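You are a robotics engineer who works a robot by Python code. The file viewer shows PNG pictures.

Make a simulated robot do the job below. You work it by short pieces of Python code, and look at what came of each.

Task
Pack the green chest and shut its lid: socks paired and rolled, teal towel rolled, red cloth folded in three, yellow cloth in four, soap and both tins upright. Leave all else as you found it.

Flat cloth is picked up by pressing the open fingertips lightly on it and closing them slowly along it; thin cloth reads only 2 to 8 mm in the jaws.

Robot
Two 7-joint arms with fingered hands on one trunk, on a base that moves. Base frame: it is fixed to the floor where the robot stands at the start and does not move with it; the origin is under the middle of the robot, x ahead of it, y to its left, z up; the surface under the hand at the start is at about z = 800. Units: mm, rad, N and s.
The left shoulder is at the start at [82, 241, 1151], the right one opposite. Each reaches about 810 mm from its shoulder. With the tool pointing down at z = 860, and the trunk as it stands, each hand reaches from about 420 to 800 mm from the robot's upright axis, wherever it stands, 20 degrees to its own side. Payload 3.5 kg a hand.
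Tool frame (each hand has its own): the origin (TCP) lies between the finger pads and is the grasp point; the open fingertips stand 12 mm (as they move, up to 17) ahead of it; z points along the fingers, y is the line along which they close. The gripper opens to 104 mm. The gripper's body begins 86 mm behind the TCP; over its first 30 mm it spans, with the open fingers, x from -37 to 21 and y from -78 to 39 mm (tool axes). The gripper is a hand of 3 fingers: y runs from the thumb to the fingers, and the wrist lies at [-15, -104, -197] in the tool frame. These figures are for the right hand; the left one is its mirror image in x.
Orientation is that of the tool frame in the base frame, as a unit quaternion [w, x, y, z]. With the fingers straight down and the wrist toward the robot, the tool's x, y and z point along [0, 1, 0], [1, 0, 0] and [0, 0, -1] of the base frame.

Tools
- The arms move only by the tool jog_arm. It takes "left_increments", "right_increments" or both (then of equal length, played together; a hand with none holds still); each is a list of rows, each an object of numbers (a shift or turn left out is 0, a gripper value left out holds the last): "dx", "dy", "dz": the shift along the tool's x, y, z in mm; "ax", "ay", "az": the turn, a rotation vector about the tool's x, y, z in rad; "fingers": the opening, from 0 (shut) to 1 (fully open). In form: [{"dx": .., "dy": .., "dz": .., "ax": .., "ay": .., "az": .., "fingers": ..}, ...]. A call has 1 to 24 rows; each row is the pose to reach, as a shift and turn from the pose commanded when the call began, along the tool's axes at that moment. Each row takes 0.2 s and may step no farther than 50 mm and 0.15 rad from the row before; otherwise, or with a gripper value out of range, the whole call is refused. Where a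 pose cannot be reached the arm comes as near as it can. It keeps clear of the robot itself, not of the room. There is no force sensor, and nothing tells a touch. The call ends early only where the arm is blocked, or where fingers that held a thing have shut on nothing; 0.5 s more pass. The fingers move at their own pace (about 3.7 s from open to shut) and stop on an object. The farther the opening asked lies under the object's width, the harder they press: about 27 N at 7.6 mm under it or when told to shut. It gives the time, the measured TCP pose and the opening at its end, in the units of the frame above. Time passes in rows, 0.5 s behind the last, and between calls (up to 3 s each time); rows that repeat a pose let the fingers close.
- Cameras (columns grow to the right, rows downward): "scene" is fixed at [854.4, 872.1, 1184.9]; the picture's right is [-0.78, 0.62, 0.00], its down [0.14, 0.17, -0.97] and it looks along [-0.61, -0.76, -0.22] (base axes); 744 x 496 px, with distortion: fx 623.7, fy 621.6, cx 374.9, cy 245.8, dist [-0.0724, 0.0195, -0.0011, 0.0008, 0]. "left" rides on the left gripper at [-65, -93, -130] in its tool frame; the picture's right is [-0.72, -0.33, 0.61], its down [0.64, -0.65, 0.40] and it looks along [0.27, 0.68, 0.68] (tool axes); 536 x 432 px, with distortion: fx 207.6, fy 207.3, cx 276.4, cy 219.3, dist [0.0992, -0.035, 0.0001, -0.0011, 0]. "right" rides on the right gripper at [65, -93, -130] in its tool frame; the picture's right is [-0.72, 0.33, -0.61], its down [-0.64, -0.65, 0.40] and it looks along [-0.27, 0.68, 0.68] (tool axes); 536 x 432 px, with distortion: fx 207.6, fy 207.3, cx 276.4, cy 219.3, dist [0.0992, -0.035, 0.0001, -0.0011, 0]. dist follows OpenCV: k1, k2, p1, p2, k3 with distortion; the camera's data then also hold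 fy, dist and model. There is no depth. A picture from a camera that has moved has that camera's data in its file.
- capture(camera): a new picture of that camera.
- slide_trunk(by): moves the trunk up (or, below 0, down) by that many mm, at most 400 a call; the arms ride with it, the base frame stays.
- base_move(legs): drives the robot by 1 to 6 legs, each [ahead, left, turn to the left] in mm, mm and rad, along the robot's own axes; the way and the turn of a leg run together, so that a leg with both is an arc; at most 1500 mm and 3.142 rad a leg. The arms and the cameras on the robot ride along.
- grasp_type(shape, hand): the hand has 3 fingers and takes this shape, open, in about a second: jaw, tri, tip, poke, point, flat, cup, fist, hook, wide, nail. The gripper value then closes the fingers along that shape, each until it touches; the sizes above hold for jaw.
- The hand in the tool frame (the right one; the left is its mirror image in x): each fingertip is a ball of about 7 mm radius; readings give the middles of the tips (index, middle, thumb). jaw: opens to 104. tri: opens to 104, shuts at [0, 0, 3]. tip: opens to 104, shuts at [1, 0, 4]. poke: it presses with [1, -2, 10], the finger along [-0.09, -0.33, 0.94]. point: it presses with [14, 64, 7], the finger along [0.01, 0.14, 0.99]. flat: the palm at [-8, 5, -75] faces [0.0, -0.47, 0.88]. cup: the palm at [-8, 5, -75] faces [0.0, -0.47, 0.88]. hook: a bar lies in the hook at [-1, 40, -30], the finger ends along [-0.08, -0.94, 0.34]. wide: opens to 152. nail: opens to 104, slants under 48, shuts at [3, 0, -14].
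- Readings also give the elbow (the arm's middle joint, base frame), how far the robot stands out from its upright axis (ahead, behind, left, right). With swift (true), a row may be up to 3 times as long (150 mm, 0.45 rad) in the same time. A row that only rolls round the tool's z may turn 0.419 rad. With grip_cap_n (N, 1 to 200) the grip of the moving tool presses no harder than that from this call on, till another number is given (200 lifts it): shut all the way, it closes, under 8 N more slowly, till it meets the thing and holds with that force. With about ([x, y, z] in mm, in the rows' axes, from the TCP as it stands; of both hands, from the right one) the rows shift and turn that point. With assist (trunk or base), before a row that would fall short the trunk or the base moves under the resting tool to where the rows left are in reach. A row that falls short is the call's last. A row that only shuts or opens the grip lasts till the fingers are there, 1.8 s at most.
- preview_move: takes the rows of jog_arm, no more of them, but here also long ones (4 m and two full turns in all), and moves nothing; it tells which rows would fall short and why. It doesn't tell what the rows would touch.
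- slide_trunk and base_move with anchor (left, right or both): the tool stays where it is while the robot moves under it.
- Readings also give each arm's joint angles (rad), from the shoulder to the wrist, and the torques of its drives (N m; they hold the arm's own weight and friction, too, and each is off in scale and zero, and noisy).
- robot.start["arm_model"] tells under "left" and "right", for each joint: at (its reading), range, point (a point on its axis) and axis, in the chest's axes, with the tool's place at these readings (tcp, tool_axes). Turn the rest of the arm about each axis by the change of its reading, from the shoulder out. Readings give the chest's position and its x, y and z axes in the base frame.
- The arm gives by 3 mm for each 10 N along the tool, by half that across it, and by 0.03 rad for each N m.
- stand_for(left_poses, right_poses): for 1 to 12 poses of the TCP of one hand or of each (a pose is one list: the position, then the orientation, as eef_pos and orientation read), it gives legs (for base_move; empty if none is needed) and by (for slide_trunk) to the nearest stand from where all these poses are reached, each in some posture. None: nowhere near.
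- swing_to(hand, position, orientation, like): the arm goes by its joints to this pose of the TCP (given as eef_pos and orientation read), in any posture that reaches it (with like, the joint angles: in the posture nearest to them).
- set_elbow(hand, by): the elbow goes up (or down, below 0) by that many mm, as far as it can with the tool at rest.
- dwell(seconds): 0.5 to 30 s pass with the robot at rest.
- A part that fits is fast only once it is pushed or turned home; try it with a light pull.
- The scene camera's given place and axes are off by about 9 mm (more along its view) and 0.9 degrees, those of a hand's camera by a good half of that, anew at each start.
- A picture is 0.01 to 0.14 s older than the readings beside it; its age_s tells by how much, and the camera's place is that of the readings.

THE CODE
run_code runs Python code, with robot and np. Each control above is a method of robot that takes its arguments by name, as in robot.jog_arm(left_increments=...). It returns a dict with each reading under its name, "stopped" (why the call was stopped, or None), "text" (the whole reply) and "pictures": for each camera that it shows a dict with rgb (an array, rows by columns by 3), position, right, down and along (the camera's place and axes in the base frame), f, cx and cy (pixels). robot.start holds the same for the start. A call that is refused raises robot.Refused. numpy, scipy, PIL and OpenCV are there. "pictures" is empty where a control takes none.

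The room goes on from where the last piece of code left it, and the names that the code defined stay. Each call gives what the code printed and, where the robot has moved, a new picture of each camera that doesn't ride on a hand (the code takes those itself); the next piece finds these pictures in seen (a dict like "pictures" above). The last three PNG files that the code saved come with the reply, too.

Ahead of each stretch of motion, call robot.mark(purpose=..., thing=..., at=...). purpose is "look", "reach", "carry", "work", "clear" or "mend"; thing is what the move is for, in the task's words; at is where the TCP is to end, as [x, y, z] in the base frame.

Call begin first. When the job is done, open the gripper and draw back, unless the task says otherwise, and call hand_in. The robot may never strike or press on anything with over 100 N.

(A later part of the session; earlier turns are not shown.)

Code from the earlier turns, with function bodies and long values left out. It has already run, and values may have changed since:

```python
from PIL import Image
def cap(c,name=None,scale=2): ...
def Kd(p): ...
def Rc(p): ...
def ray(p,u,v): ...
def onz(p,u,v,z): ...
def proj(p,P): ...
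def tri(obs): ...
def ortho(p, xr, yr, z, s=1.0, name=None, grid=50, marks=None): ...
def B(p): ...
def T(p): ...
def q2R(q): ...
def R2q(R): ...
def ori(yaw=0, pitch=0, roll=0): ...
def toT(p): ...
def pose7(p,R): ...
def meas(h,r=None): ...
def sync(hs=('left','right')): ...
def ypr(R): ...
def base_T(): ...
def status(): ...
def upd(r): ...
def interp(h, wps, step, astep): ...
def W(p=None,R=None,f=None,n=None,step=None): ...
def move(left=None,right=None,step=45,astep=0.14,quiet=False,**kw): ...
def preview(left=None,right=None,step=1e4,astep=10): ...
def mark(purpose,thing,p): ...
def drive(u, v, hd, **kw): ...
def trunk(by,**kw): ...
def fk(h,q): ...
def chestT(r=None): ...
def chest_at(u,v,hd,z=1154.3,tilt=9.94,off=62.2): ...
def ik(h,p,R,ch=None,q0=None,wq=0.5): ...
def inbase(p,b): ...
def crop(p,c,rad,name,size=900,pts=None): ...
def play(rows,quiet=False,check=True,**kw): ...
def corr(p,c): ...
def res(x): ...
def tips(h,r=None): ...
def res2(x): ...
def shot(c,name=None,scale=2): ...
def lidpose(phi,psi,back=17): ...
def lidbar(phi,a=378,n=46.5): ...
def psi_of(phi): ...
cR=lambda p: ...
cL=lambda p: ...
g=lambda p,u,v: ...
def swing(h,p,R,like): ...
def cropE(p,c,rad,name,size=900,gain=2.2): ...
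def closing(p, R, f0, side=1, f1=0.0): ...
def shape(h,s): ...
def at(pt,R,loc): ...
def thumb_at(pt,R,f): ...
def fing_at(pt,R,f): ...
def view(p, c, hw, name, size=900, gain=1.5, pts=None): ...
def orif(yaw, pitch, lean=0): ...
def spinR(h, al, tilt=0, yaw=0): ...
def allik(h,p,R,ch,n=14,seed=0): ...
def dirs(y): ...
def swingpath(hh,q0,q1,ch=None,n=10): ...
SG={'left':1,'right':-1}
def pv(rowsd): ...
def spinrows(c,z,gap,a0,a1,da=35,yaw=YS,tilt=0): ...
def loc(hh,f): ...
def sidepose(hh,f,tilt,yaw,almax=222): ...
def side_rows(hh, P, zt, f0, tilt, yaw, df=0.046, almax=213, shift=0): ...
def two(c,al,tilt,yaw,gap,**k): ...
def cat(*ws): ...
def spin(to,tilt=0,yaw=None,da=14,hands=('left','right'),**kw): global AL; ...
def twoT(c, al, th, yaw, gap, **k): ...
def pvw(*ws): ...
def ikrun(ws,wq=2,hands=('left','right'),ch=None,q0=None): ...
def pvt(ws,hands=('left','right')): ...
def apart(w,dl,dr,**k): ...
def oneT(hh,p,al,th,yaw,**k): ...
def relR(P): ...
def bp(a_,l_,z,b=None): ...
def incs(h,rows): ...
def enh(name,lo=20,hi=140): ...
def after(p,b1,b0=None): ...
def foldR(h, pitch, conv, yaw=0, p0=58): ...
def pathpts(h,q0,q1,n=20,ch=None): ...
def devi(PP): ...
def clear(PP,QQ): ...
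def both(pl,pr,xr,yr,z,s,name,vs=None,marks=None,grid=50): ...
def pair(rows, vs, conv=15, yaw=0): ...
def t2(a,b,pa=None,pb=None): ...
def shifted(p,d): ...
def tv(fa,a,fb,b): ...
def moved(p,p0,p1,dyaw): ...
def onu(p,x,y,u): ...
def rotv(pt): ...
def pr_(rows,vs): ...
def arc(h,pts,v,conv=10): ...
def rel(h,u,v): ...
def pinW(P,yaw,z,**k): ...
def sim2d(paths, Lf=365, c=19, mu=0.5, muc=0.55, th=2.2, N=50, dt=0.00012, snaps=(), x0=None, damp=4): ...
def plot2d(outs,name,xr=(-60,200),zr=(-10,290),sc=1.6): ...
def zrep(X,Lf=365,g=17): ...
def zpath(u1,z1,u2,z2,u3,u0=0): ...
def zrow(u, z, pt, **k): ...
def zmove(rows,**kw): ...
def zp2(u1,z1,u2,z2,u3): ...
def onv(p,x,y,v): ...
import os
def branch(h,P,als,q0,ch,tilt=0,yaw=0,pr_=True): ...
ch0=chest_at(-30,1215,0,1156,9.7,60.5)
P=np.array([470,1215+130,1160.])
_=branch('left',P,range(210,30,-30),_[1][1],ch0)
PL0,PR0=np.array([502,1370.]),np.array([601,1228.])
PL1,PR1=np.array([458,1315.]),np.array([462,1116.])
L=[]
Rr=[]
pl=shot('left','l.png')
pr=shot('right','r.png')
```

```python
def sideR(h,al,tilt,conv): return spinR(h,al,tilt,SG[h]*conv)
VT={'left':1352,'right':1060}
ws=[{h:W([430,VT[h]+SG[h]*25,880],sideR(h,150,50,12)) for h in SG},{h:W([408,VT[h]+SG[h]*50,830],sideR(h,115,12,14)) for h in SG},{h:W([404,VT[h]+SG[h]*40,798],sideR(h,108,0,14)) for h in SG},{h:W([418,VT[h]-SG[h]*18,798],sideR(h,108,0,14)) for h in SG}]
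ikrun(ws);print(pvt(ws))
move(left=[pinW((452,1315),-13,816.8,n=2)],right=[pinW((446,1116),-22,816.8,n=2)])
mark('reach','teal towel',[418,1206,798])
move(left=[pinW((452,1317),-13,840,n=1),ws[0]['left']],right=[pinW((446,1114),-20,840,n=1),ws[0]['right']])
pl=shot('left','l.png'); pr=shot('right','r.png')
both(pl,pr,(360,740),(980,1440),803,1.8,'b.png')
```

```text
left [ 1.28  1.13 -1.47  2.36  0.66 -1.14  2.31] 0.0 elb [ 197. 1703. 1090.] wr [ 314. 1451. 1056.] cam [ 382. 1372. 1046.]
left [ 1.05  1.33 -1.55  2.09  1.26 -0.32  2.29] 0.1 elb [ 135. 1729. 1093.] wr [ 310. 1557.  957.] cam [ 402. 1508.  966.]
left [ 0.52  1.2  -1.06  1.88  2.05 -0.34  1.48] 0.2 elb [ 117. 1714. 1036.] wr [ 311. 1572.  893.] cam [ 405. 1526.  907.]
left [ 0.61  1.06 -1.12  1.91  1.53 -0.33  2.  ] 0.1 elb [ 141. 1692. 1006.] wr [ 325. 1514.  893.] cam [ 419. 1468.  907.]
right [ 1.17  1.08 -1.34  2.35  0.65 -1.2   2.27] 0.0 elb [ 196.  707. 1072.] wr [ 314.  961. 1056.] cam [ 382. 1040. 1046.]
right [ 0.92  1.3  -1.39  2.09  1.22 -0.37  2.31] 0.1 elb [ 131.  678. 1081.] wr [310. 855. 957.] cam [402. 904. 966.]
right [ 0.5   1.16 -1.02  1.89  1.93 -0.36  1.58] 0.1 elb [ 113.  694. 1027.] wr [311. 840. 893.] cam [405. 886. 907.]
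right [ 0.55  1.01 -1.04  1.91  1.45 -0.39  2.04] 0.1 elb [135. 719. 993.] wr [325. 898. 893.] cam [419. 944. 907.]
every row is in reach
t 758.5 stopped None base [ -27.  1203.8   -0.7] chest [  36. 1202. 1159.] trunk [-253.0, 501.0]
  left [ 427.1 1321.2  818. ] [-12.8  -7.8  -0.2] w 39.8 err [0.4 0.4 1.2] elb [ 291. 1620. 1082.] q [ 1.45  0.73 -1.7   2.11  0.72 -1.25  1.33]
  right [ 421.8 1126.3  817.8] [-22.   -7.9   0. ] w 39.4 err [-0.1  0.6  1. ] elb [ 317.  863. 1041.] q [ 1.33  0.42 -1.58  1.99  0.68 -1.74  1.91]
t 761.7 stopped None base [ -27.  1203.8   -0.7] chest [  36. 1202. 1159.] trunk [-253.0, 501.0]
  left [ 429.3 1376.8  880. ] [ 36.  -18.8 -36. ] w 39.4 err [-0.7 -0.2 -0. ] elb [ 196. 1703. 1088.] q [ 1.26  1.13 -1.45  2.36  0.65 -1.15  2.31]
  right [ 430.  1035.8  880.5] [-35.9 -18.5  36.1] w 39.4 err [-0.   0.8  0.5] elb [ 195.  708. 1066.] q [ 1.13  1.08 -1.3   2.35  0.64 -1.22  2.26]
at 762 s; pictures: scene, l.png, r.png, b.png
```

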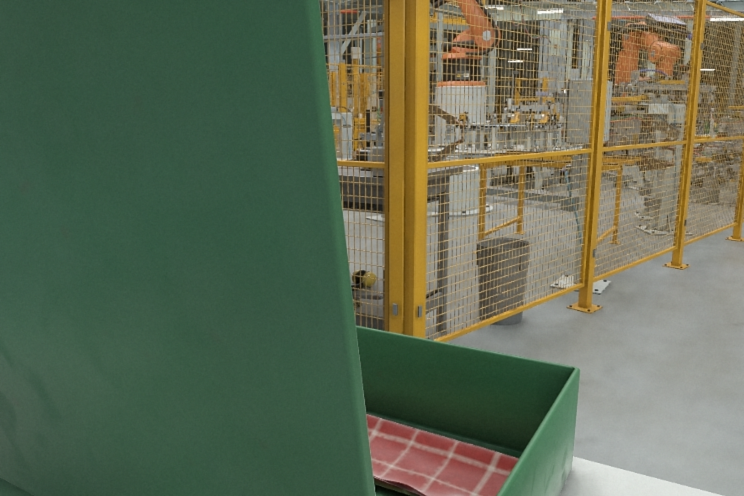

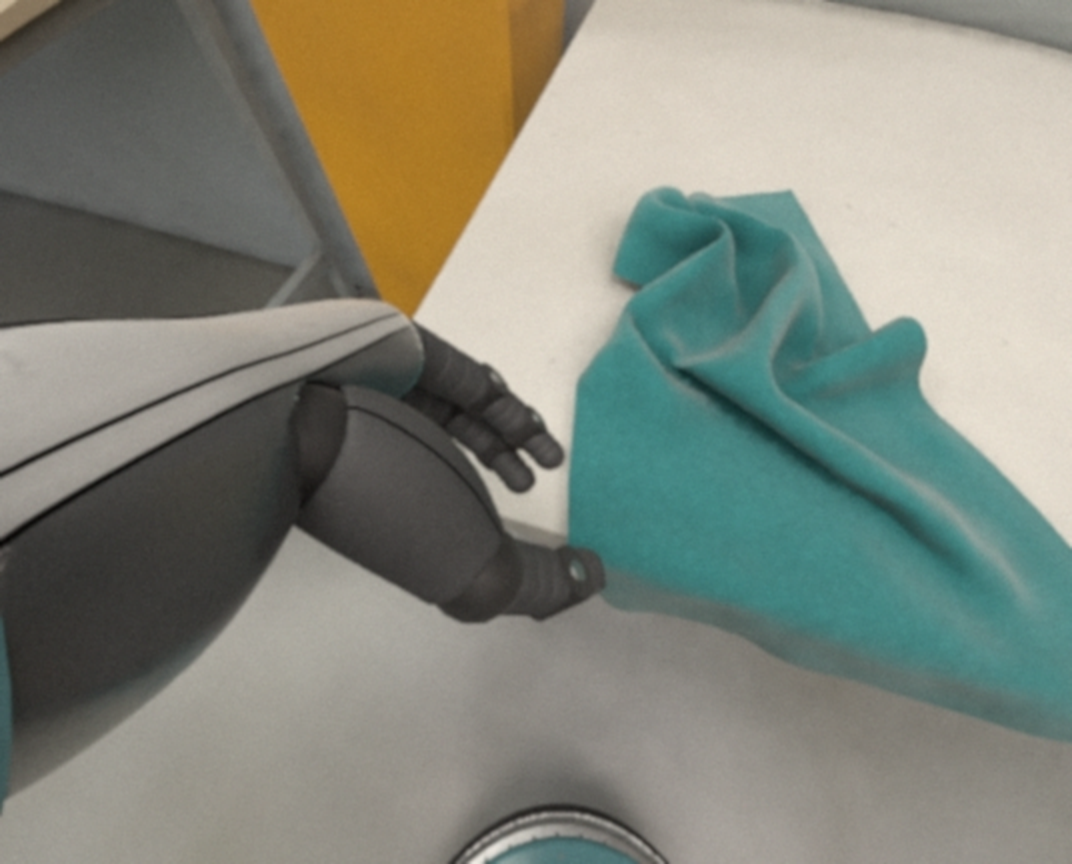

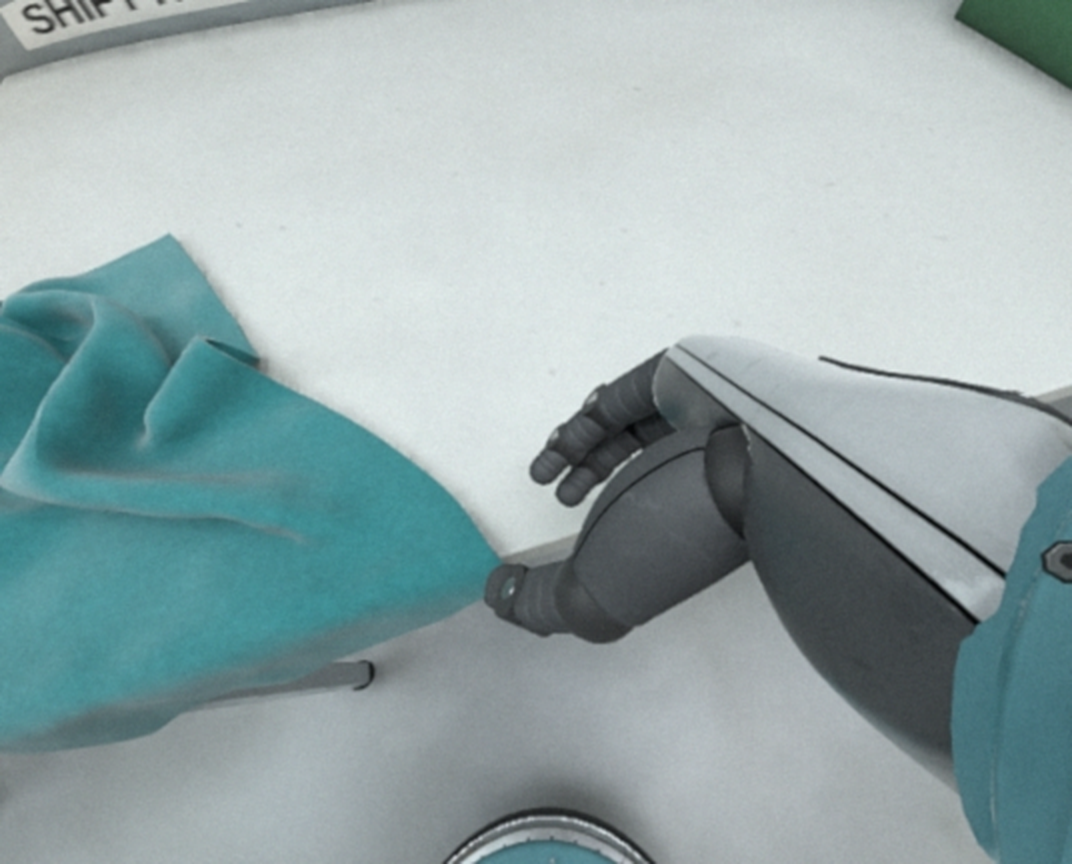

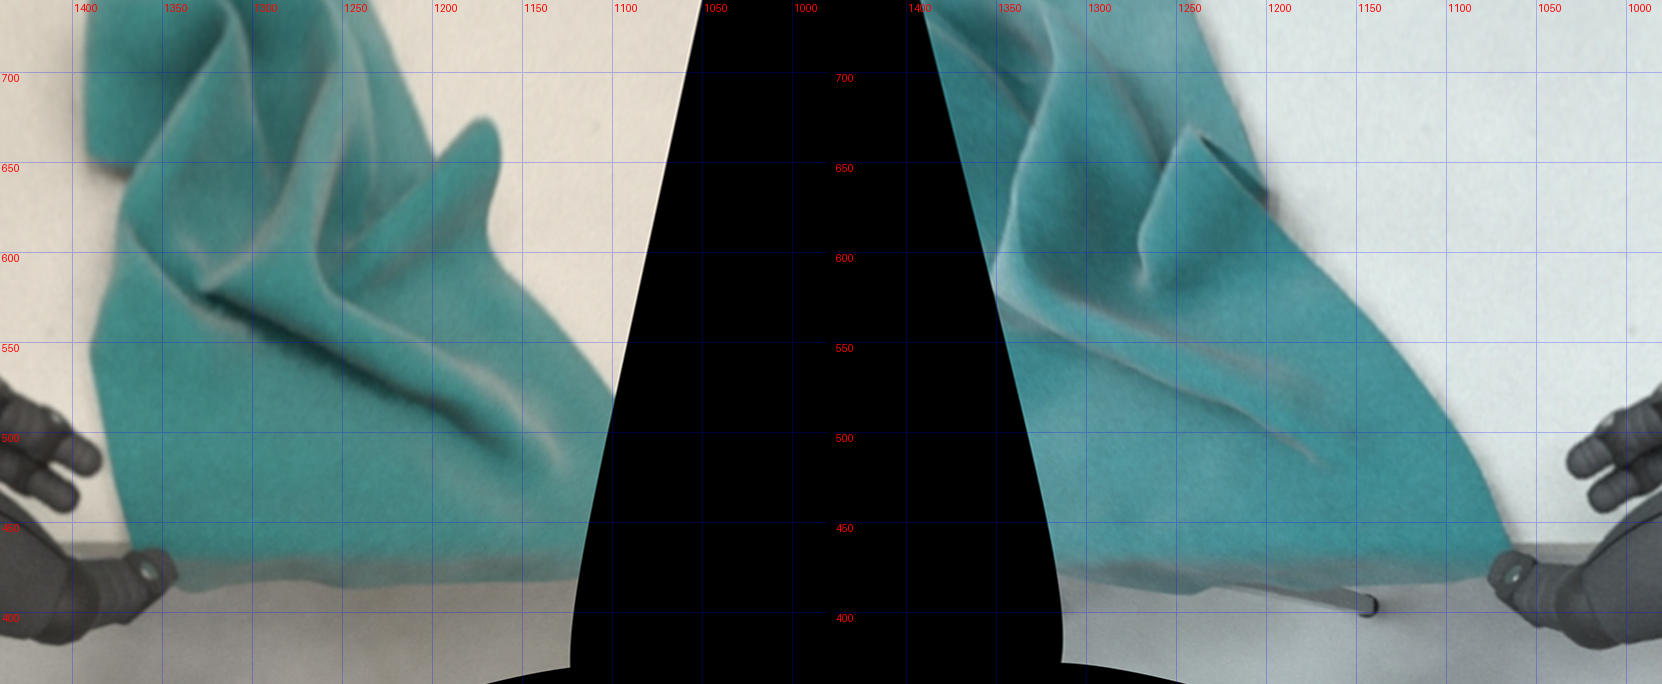

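```python
VT={'left':1365,'right':1062}
ws=[{h:W([408,VT[h]+SG[h]*45,830],sideR(h,118,14,14),f=.45) for h in SG},{h:W([400,VT[h]+SG[h]*35,792],sideR(h,110,0,14)) for h in SG}]
move(**cat(*ws))
print(tips('left').round(),tips('right').round())
pl=shot('left','l.png'); pr=shot('right','r.png')
```

```text
t 764.1 stopped None base [ -27.  1203.8   -0.7] chest [  36. 1202. 1159.] trunk [-253.0, 501.0]
  left [ 399.4 1399.6  791.7] [ 14.  -69.9 -89.9] w 45.2 err [-0.6 -0.4 -0.3] elb [ 122. 1718. 1047.] q [ 0.63  1.23 -1.23  1.87  2.31 -0.27  1.2 ]
  right [ 399.9 1027.2  792. ] [-14.6 -70.2  89.5] w 44.9 err [-0.1  0.2 -0. ] elb [ 126.  692. 1036.] q [ 0.65  1.18 -1.25  1.9   2.01 -0.24  1.5 ]
[[ 416. 1399.  765.]
 [ 401. 1396.  759.]
 [ 389. 1394.  820.]] [[ 416. 1027.  766.]
 [ 401. 1031.  760.]
 [ 390. 1033.  821.]]
at 764 s; pictures: scene, l.png, r.png
```

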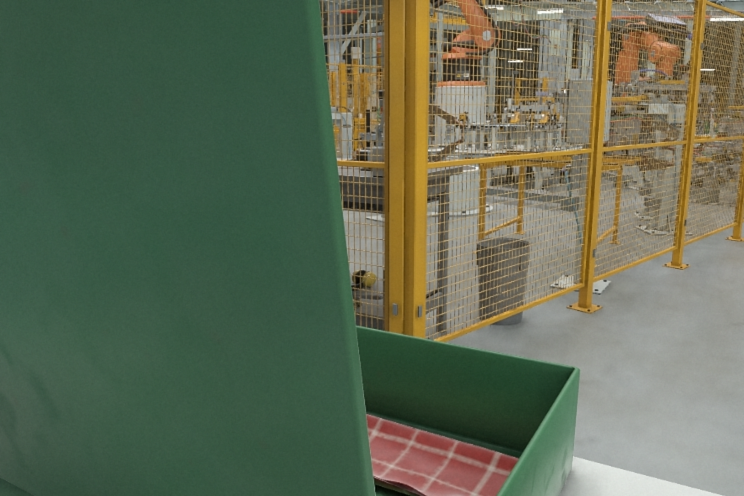

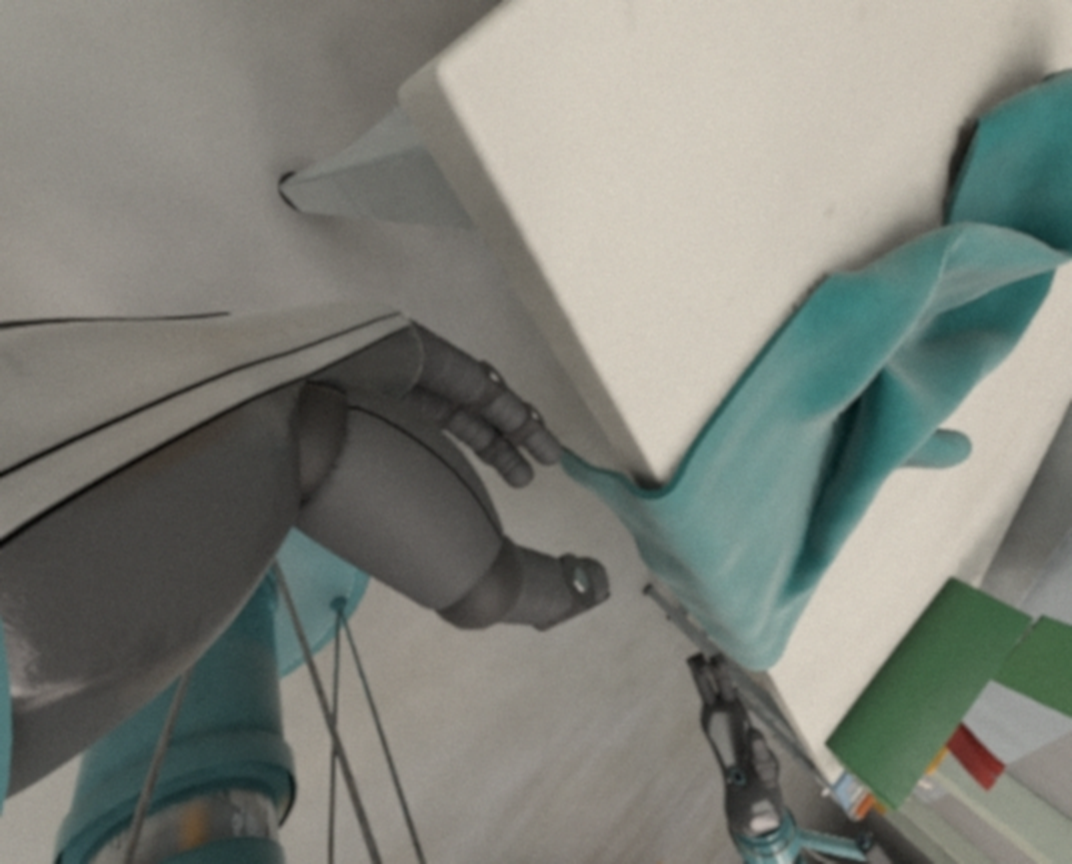

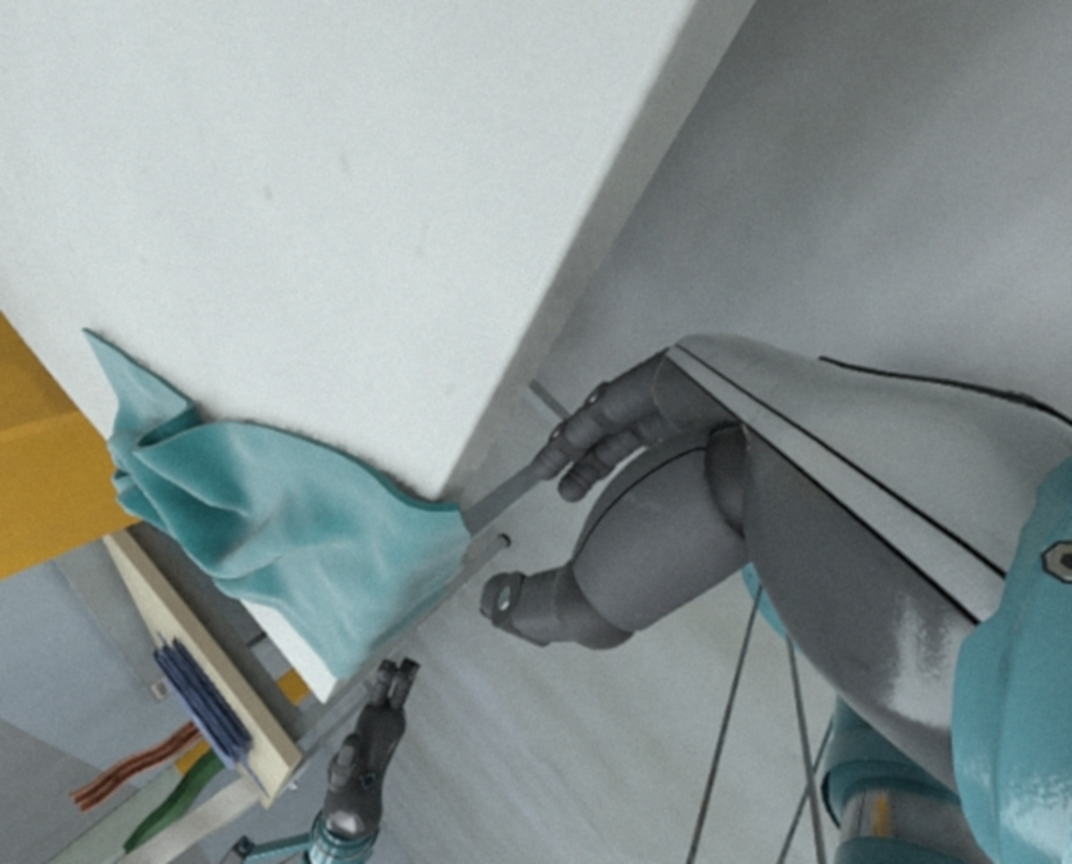

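```python
print('L',[onv(pl,x/2,y/2,v) for x,y,v in ((660,487,1366),(635,483,1364),(600,470,1362),(560,452,1358))],onz(pl,655/2,483/2,800).round())
print('R',[onv(pr,x/2,y/2,v) for x,y,v in ((435,502,1063),(458,507,1058),(470,535,1100))],onz(pr,440/2,497/2,800).round())
A=Image.fromarray(pl['rgb'][190:350,250:410]).resize((800,800),Image.LANCZOS);Bb=Image.fromarray(pr['rgb'][200:360,140:300]).resize((800,800),Image.LANCZOS)
I=Image.new('RGB',(1600,800));I.paste(A,(0,0));I.paste(Bb,(800,0));I.save('a.png')
print(np.round(pl['position']),np.round(pr['position']))
```

```text
L [array([ 439., 1366.,  801.]), array([ 435., 1364.,  788.]), array([ 431., 1362.,  766.]), array([ 427., 1358.,  731.])] [ 439. 1370.  800.]
R [array([ 440., 1063.,  802.]), array([ 431., 1058.,  798.]), array([ 423., 1100.,  778.])] [ 440. 1060.  800.]
[ 394. 1525.  903.] [394. 890. 903.]
at 764 s; pictures: a.png
```

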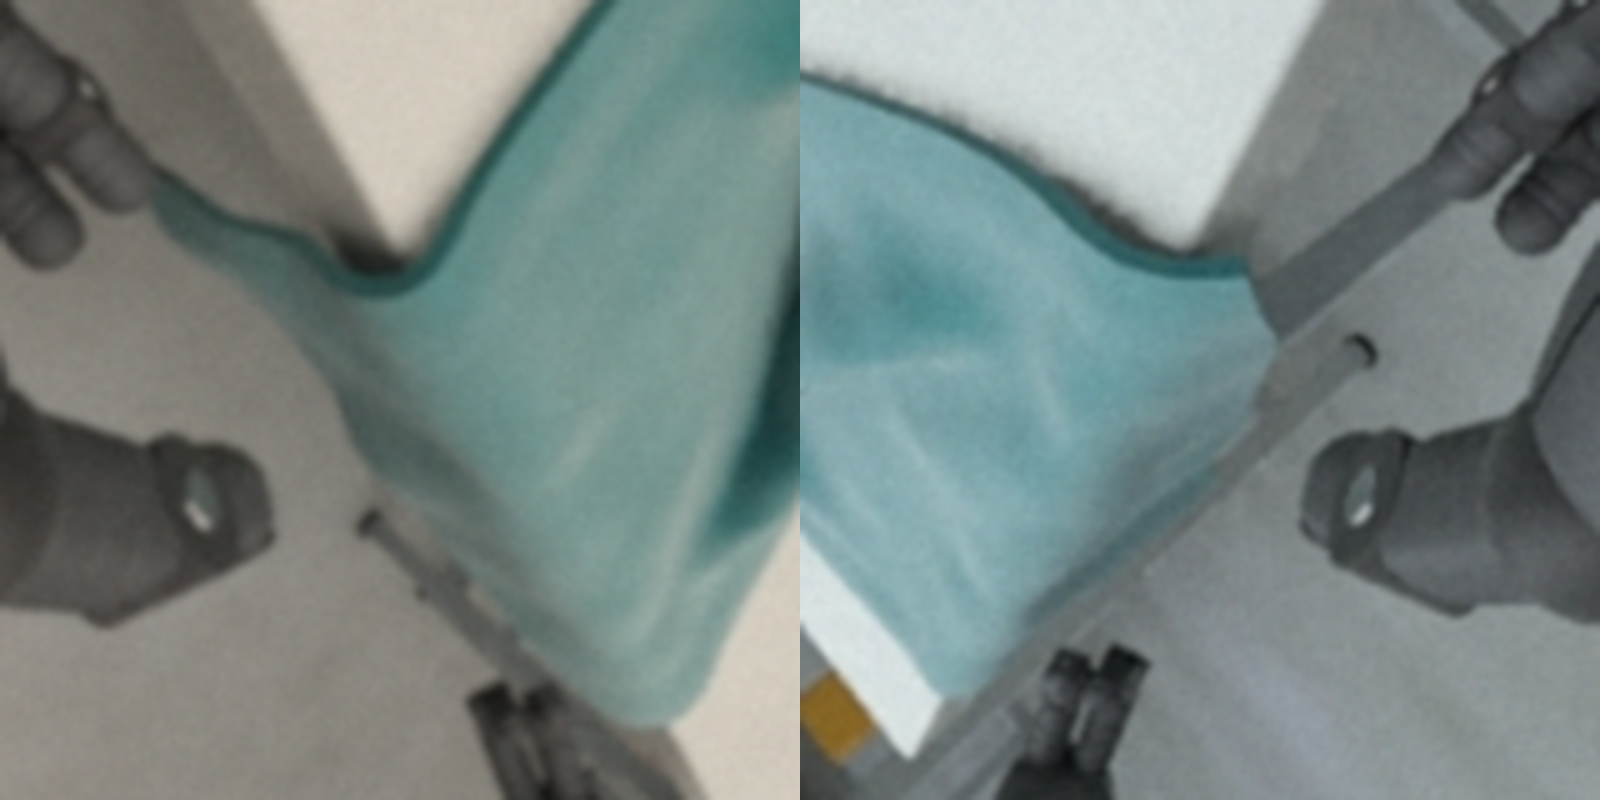

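```python
print('foot',onz(pl,290/2,190/2,0).round(),onz(pl,283/2,178/2,0).round(),onz(pl,300/2,210/2,0).round(),'corner',onz(pl,440/2,65/2,800).round())
for P in ([480,1470,0],[480,1470,700],[470,1460,700],[500,1470,700],[436,1515,772]): print(P,(proj(pl,np.array(P,float))*2).round())
for x,y in ((470,228),(420,150),(400,110)): print([onv(pl,x/2,y/2,v) for v in (1440,1460,1480)])
ws=[{'left':W([405,1402,770],sideR('left',135,0,18))},{'left':W([410,1400,738],sideR('left',168,0,24))},{'left':W([427,1345,738],sideR('left',168,0,24))}]
ikrun(ws,hands=('left',));print(pvt(ws,('left',)))
```

```text
foot [ 483. 1490.    0.] [ 488. 1505.    0.] [ 473. 1464.    0.] corner [ 442. 1521.  800.]
[480, 1470, 0] [300. 204.]
[480, 1470, 700] [494. 206.]
[470, 1460, 700] [491. 240.]
[500, 1470, 700] [525. 178.]
[436, 1515, 772] [398. 137.]
[array([ 502., 1440.,  590.]), array([ 477., 1460.,  664.]), array([ 451., 1480.,  738.])]
[array([ 661., 1440.,  128.]), array([ 598., 1460.,  311.]), array([ 535., 1480.,  494.])]
[array([1041., 1440., -932.]), array([ 888., 1460., -498.]), array([ 735., 1480.,  -65.])]
left [ 0.    0.97 -0.57  1.82  2.23 -0.16  0.66] 0.1 elb [  51. 1683.  971.] wr [ 264. 1563.  833.] cam [ 346. 1520.  882.]
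left [-0.18  0.31 -0.02  1.54  2.3  -0.54 -0.38] 0.1 elb [ -14. 1534.  875.] wr [ 234. 1537.  745.] cam [ 286. 1487.  821.]
left [-0.12  0.23 -0.12  1.55  2.23 -0.44 -0.39] 0.0 elb [  -1. 1509.  865.] wr [ 251. 1482.  745.] cam [ 303. 1432.  821.]
every row is in reach
at 764 s; pictures: scene
```

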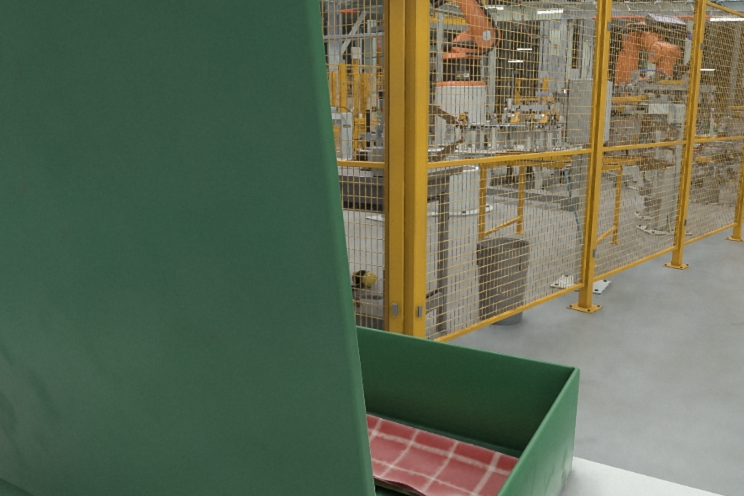

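```python
pl0=pl
move(left=[W([400,1402,770],sideR('left',132,0,18)),W([406,1398,738],sideR('left',155,0,22))])
print(tips('left').round())
pl=shot('left','l.png')
```

```text
t 766.1 stopped None base [ -27.  1203.8   -0.7] chest [  36. 1202. 1159.] trunk [-253.0, 501.0]
  left [ 405.3 1398.   737.5] [ 22. -25. -90.] w 45.2 err [-0.7  0.  -0.5] elb [ -10. 1579.  893.] q [-0.19  0.48 -0.16  1.64  2.2  -0.39  0.02]
  right [ 400.  1027.1  792.2] [-14.8 -70.2  89.3] w 44.9 err [-0.   0.1  0.2] elb [ 126.  692. 1036.] q [ 0.66  1.18 -1.25  1.9   2.   -0.24  1.51]
[[ 435. 1405.  730.]
 [ 429. 1403.  715.]
 [ 380. 1385.  750.]]
at 766 s; pictures: scene, l.png
```

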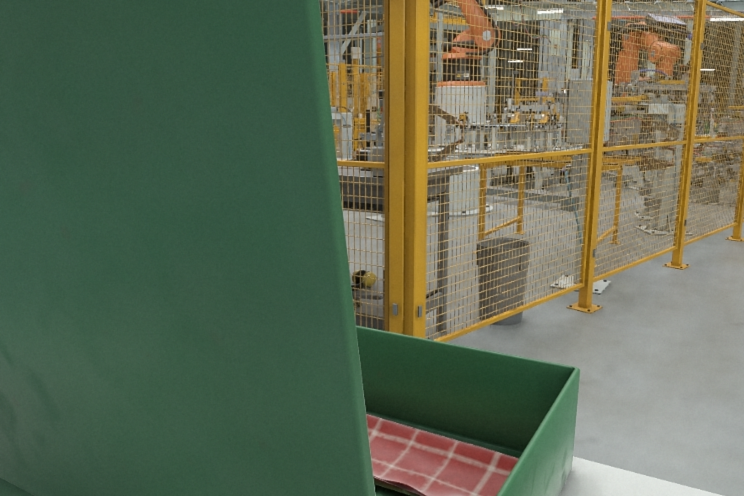

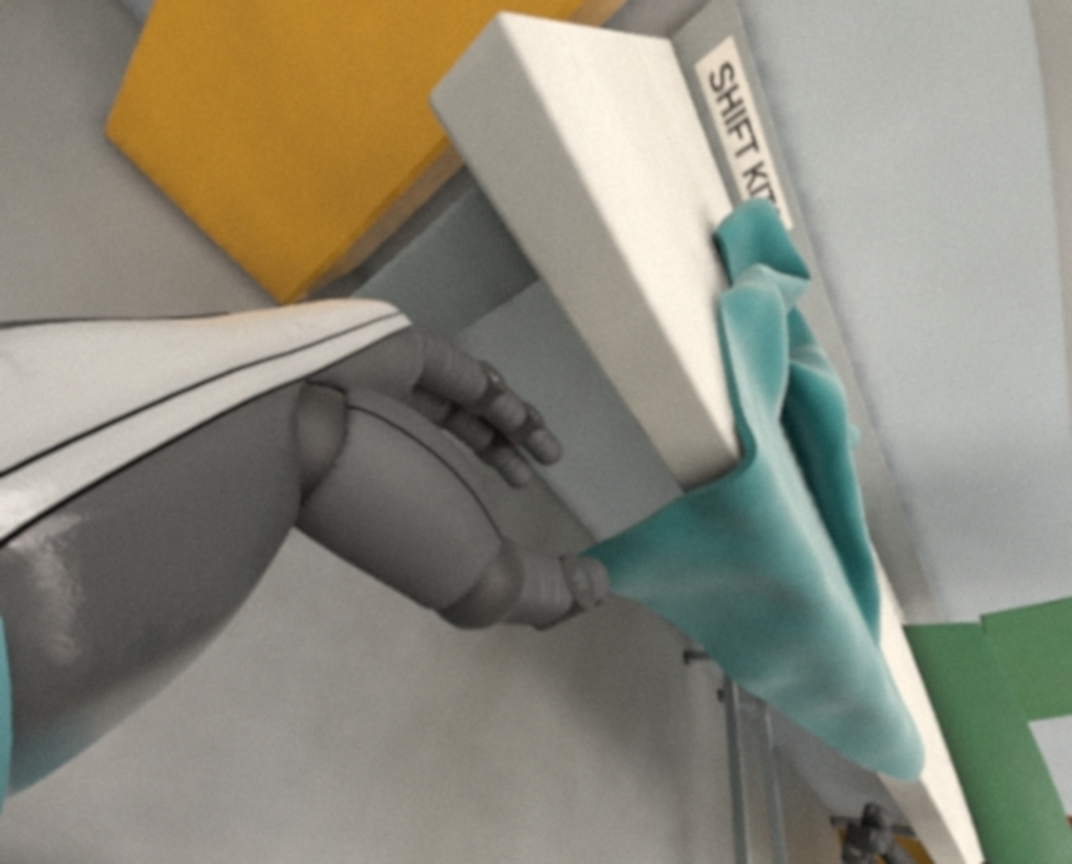

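```python
for a,b in (((548,447),(550,570)),((560,450),(580,553)),((600,468),(660,507)),((600,468),(680,495)),((655,487),(742,460))): print(t2(a,b,pl0,pl))
print('apron',[onu(pl,598,538,u).round() for u in (462,470,480)],'edge',onu(pl,678,485,438).round(),onu(pl,738,455,438).round())
print('near edge',[onu(pl,x,y,424).round() for x,y in ((550,570),(605,592),(660,615),(720,665),(800,735))])
```

```text
(array([ 432., 1323.,  677.]), [array([-1.3, -1.6]), array([2.3, 1.2])])
(array([ 433., 1334.,  704.]), [array([-0.3, -0.4]), array([0.5, 0.3])])
(array([ 433., 1356.,  761.]), [array([0.4, 0.7]), array([-0.9, -0.5])])
(array([ 429., 1367.,  773.]), [array([1.5, 3. ]), array([-3.7, -2. ])])
(array([ 437., 1367.,  801.]), [array([0.5, 0.9]), array([-1.2, -0.5])])
apron [array([ 462., 1310.,  695.]), array([ 470., 1302.,  688.]), array([ 480., 1290.,  679.])] edge [ 438. 1361.  772.] [ 438. 1369.  801.]
near edge [array([ 424., 1336.,  686.]), array([ 424., 1310.,  706.]), array([ 424., 1283.,  726.]), array([ 424., 1227.,  736.]), array([ 424., 1133.,  750.])]
at 766 s; pictures: none, as the robot has not moved
```

```python
RG=sideR('left',176,-14,18)
ws=[{'left':W([416,1372,690],RG,f=.36)},{'left':W([428,1315,701],RG,n=3)}]
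ikrun(ws,hands=('left',))
mark('reach','teal towel',[428,1315,701])
move(left=[w['left'] for w in ws])
print(tips('left').round())
pl=shot('left','l.png')
```

```text
left [ 0.19  0.13  0.06  0.72  2.46 -1.2  -0.81] 0.2 elb [  91. 1482.  857.] wr [ 257. 1520.  635.] cam [ 288. 1481.  728.]
left [ 0.16  0.03  0.03  0.85  2.43 -1.07 -0.83] 0.0 elb [  82. 1452.  853.] wr [ 269. 1463.  646.] cam [ 300. 1424.  739.]
t 768.0 stopped None base [ -27.  1203.9   -0.7] chest [  36. 1202. 1159.] trunk [-253.0, 501.0]
  left [ 427.2 1315.   700.6] [  17.1   -3.8 -104. ] w 39.0 err [-0.8  0.  -0.4] elb [  82. 1445.  853.] q [ 0.16 -0.    0.1   0.85  2.34 -1.09 -0.8 ]
  right [ 399.9 1027.4  792.1] [-14.8 -70.2  89.3] w 44.9 err [-0.1  0.4  0.1] elb [ 126.  692. 1036.] q [ 0.66  1.18 -1.25  1.9   2.   -0.24  1.51]
[[ 452. 1321.  706.]
 [ 453. 1316.  689.]
 [ 404. 1305.  704.]]
at 768 s; pictures: scene, l.png
```

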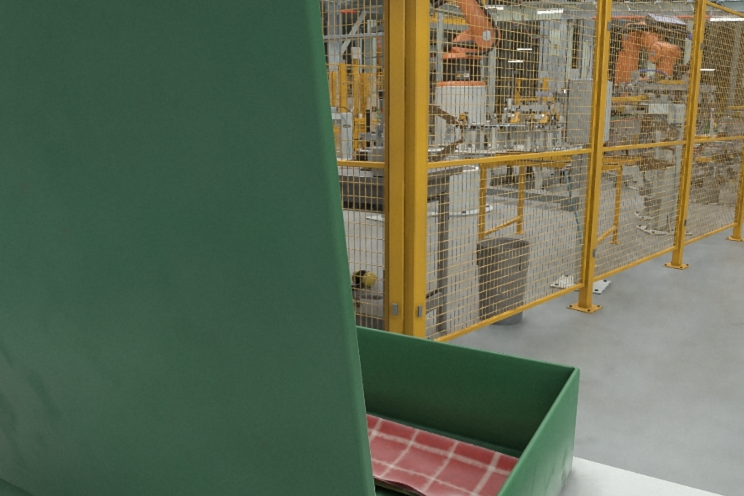

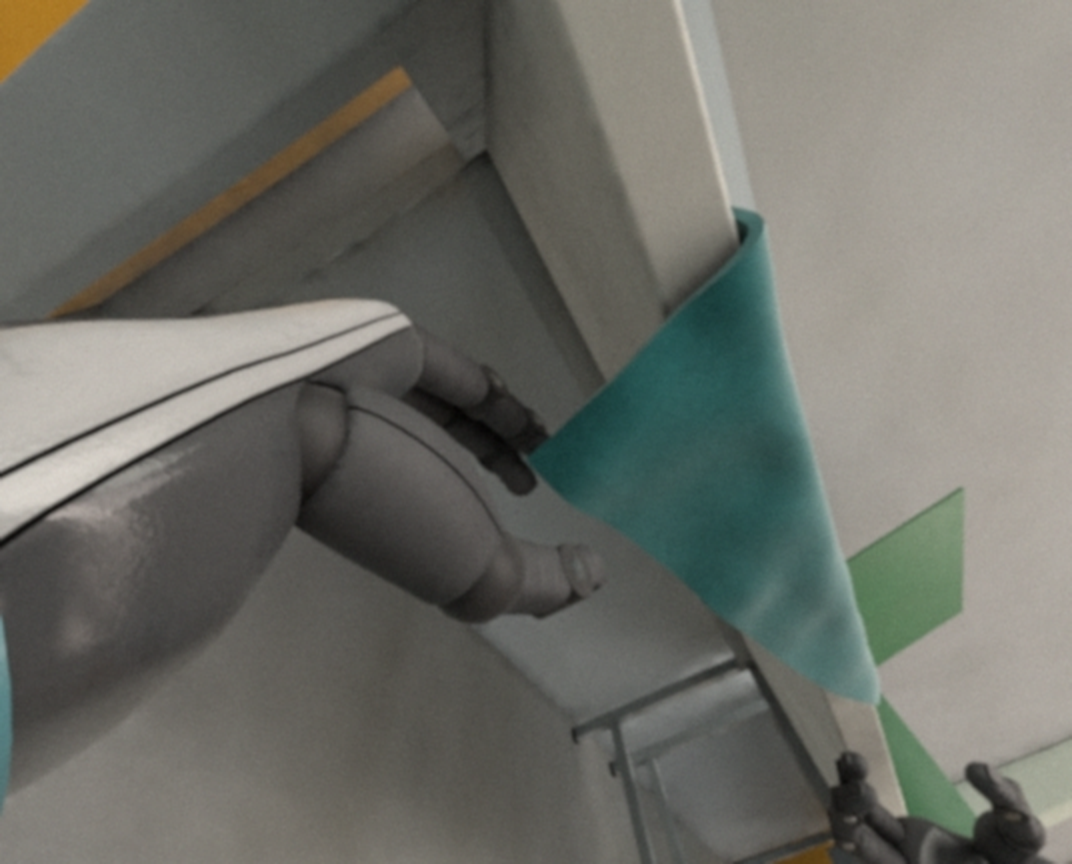

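```python
print([onu(pl,530,460,u).round() for u in (424,430,436)])
print(t2((560,452),(530,460),pl0,pl))
print('side',[onu(pl,x,y,432).round() for x,y in ((600,390),(670,315),(745,240))],'near',[onu(pl,x,y,428).round() for x,y in ((570,503),(640,545),(700,600))])
```

```text
[array([ 424., 1340.,  705.]), array([ 430., 1337.,  703.]), array([ 436., 1333.,  702.])]
(array([ 432., 1334.,  704.]), [array([-0.6, -1.1]), array([2. , 0.7])])
side [array([ 432., 1347.,  739.]), array([ 432., 1358.,  770.]), array([ 432., 1367.,  798.])] near [array([ 428., 1311.,  707.]), array([ 428., 1272.,  722.]), array([ 428., 1221.,  732.])]
at 768 s; pictures: none, as the robot has not moved
```

```python
move(left=[W([429,1324,723],RG,f=.25,n=3),W([429,1324,723],RG,f=0,n=8)],grip_cap_n=14)
print(tips('left').round())
pl=shot('left','l.png')
```

```text
t 772.1 stopped None base [ -27.  1203.8   -0.7] chest [  36. 1202. 1159.] trunk [-253.0, 501.0]
  left [ 428.6 1323.8  722.7] [  17.1   -3.8 -104. ] w 0.0 err [-0.4 -0.2 -0.3] elb [  62. 1455.  853.] q [ 0.09  0.04  0.05  1.02  2.37 -1.   -0.72]
  right [ 399.9 1027.3  792.1] [-14.8 -70.2  89.3] w 44.9 err [-0.1  0.3  0.1] elb [ 126.  692. 1036.] q [ 0.65  1.18 -1.25  1.9   2.01 -0.24  1.5 ]
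[[ 434. 1322.  726.]
 [ 432. 1317.  712.]
 [ 421. 1317.  723.]]
at 772 s; pictures: scene, l.png
```

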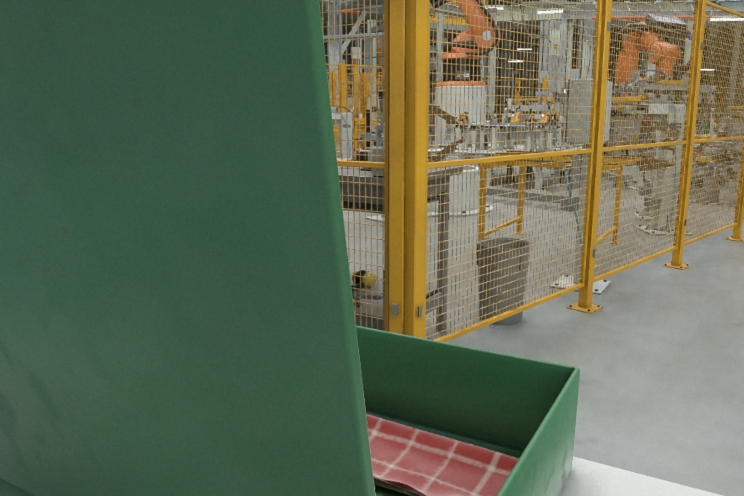

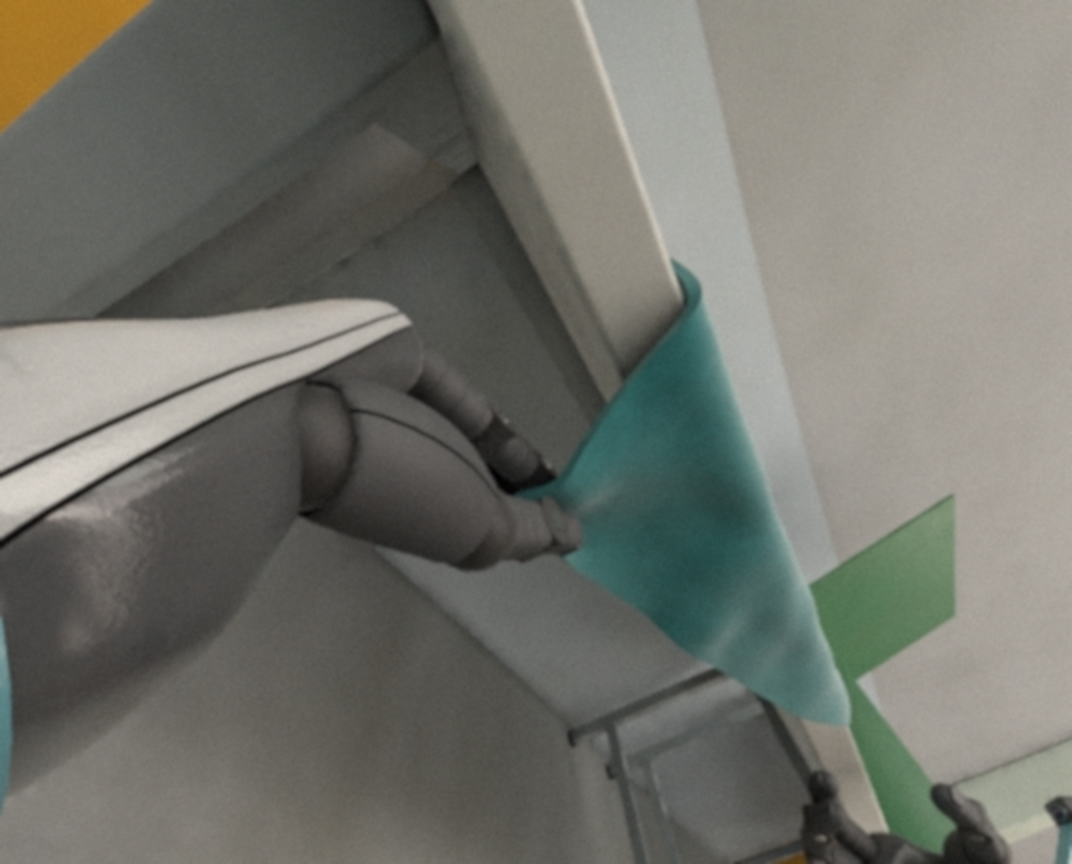

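```python
mark('work','teal towel',[330,1365,805])
ws=[{'left':W([385,1332,745],sideR('left',150,-9,19))},{'left':W([350,1345,785],sideR('left',122,-3,20))},{'left':W([330,1365,805],sideR('left',105,0,20))}]
ikrun(ws,hands=('left',));print(pvt(ws,('left',)))
move(left=[w['left'] for w in ws],grip_cap_n=14)
pl=shot('left','l.png'); pr=shot('right','r.png')
```

```text
left [-0.17  0.44 -0.31  1.63  2.41 -0.4  -0.11] 0.1 elb [  -9. 1562.  885.] wr [ 227. 1490.  753.] cam [ 293. 1453.  826.]
left [ 0.07  1.07 -0.85  2.06  2.84  0.1   0.28] 0.1 elb [  60. 1697.  992.] wr [ 217. 1511.  855.] cam [ 309. 1475.  891.]
left [ 0.71  1.33 -1.53  2.19  2.84  0.09  0.74] 0.2 elb [ 110. 1728. 1071.] wr [ 223. 1536.  902.] cam [ 322. 1500.  912.]
every row is in reach
t 774.8 stopped None base [ -27.  1203.8   -0.7] chest [  36. 1202. 1159.] trunk [-253.0, 501.0]
  left [ 329.6 1364.4  804.4] [ 19.7 -74.8 -90.1] w 0.0 err [-0.4 -0.6 -0.6] elb [ 110. 1728. 1070.] q [ 0.69  1.33 -1.51  2.19  2.87  0.09  0.71]
  right [ 399.9 1027.3  792.1] [-14.8 -70.2  89.3] w 44.9 err [-0.1  0.3  0.1] elb [ 126.  692. 1036.] q [ 0.65  1.18 -1.25  1.9   2.01 -0.24  1.51]
at 775 s; pictures: scene, l.png, r.png
```

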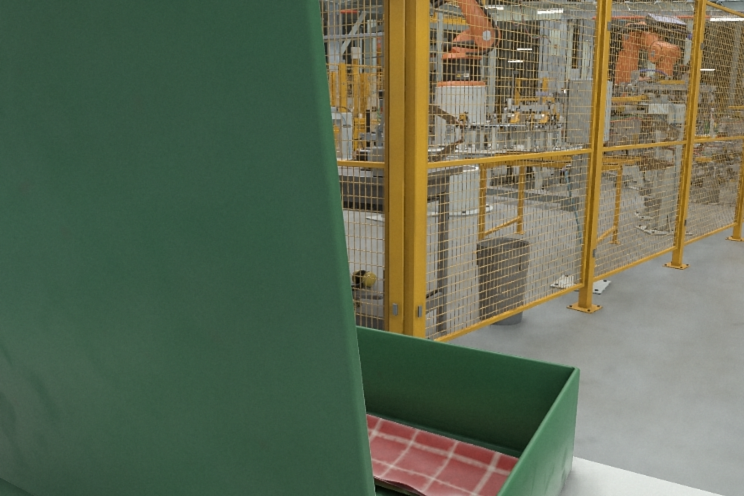

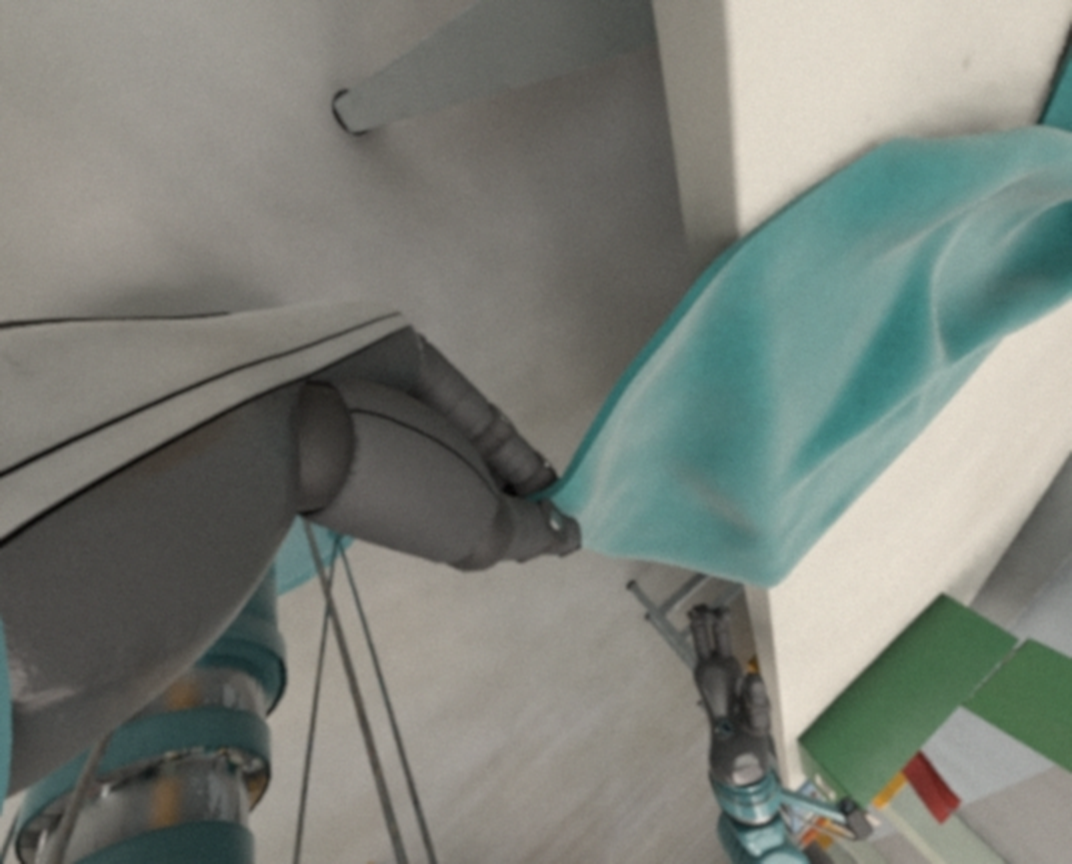

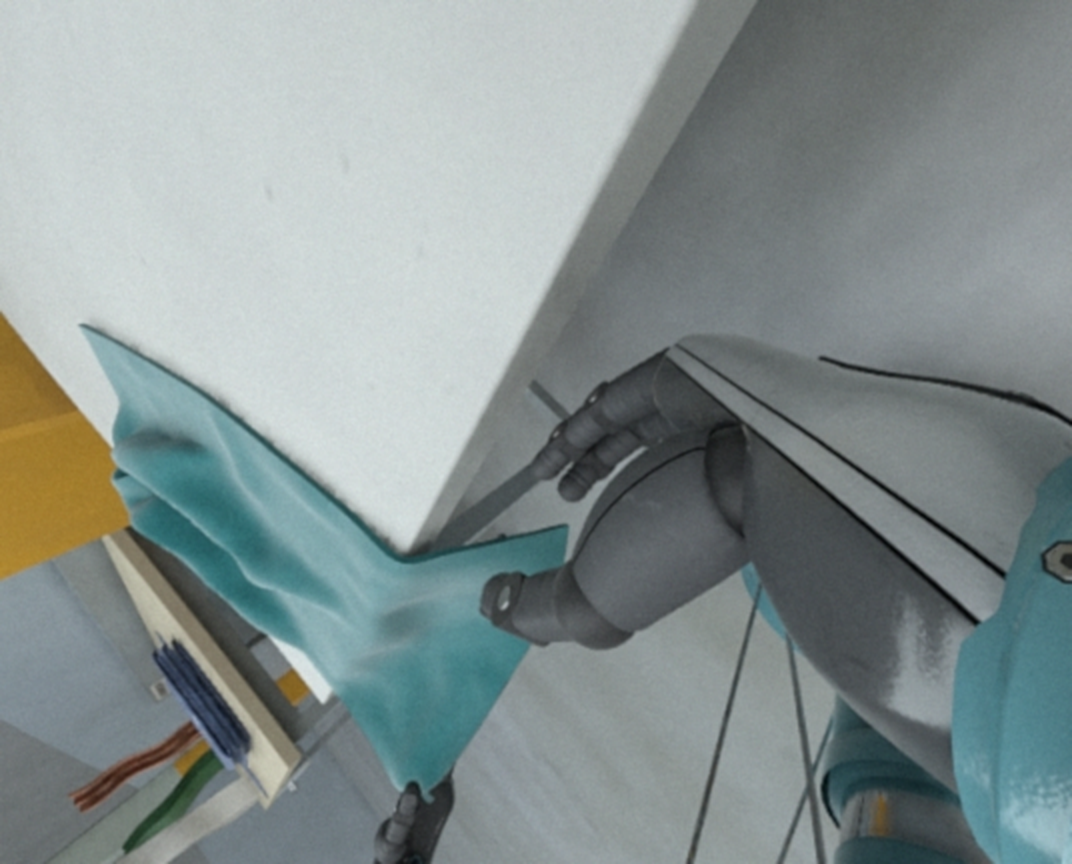

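```python
pr=shot('right','r.png');pr0=pr
X=onz(pr,412/2,552/2,801);print('cross',X.round())
Lp=meas('left')[0]
for v in (1080,1100,1120,1140,1160):
    c=onv(pr,567/2,527/2,v);print(c,round(np.linalg.norm(c-Lp)),round(np.linalg.norm(c-X)),(proj(pl,c)*2).round())
print('far corner',onz(pr,80/2,325/2,803).round())
```

```text
cross [ 438. 1117.  801.]
[ 387. 1080.  740.] 297 88 [673. 589.]
[ 386. 1100.  723.] 282 95 [655. 568.]
[ 385. 1120.  706.] 269 109 [638. 547.]
[ 385. 1140.  689.] 258 126 [622. 526.]
[ 384. 1160.  672.] 250 146 [605. 505.]
far corner [ 816. 1283.  803.]
at 776 s; pictures: r.png
```

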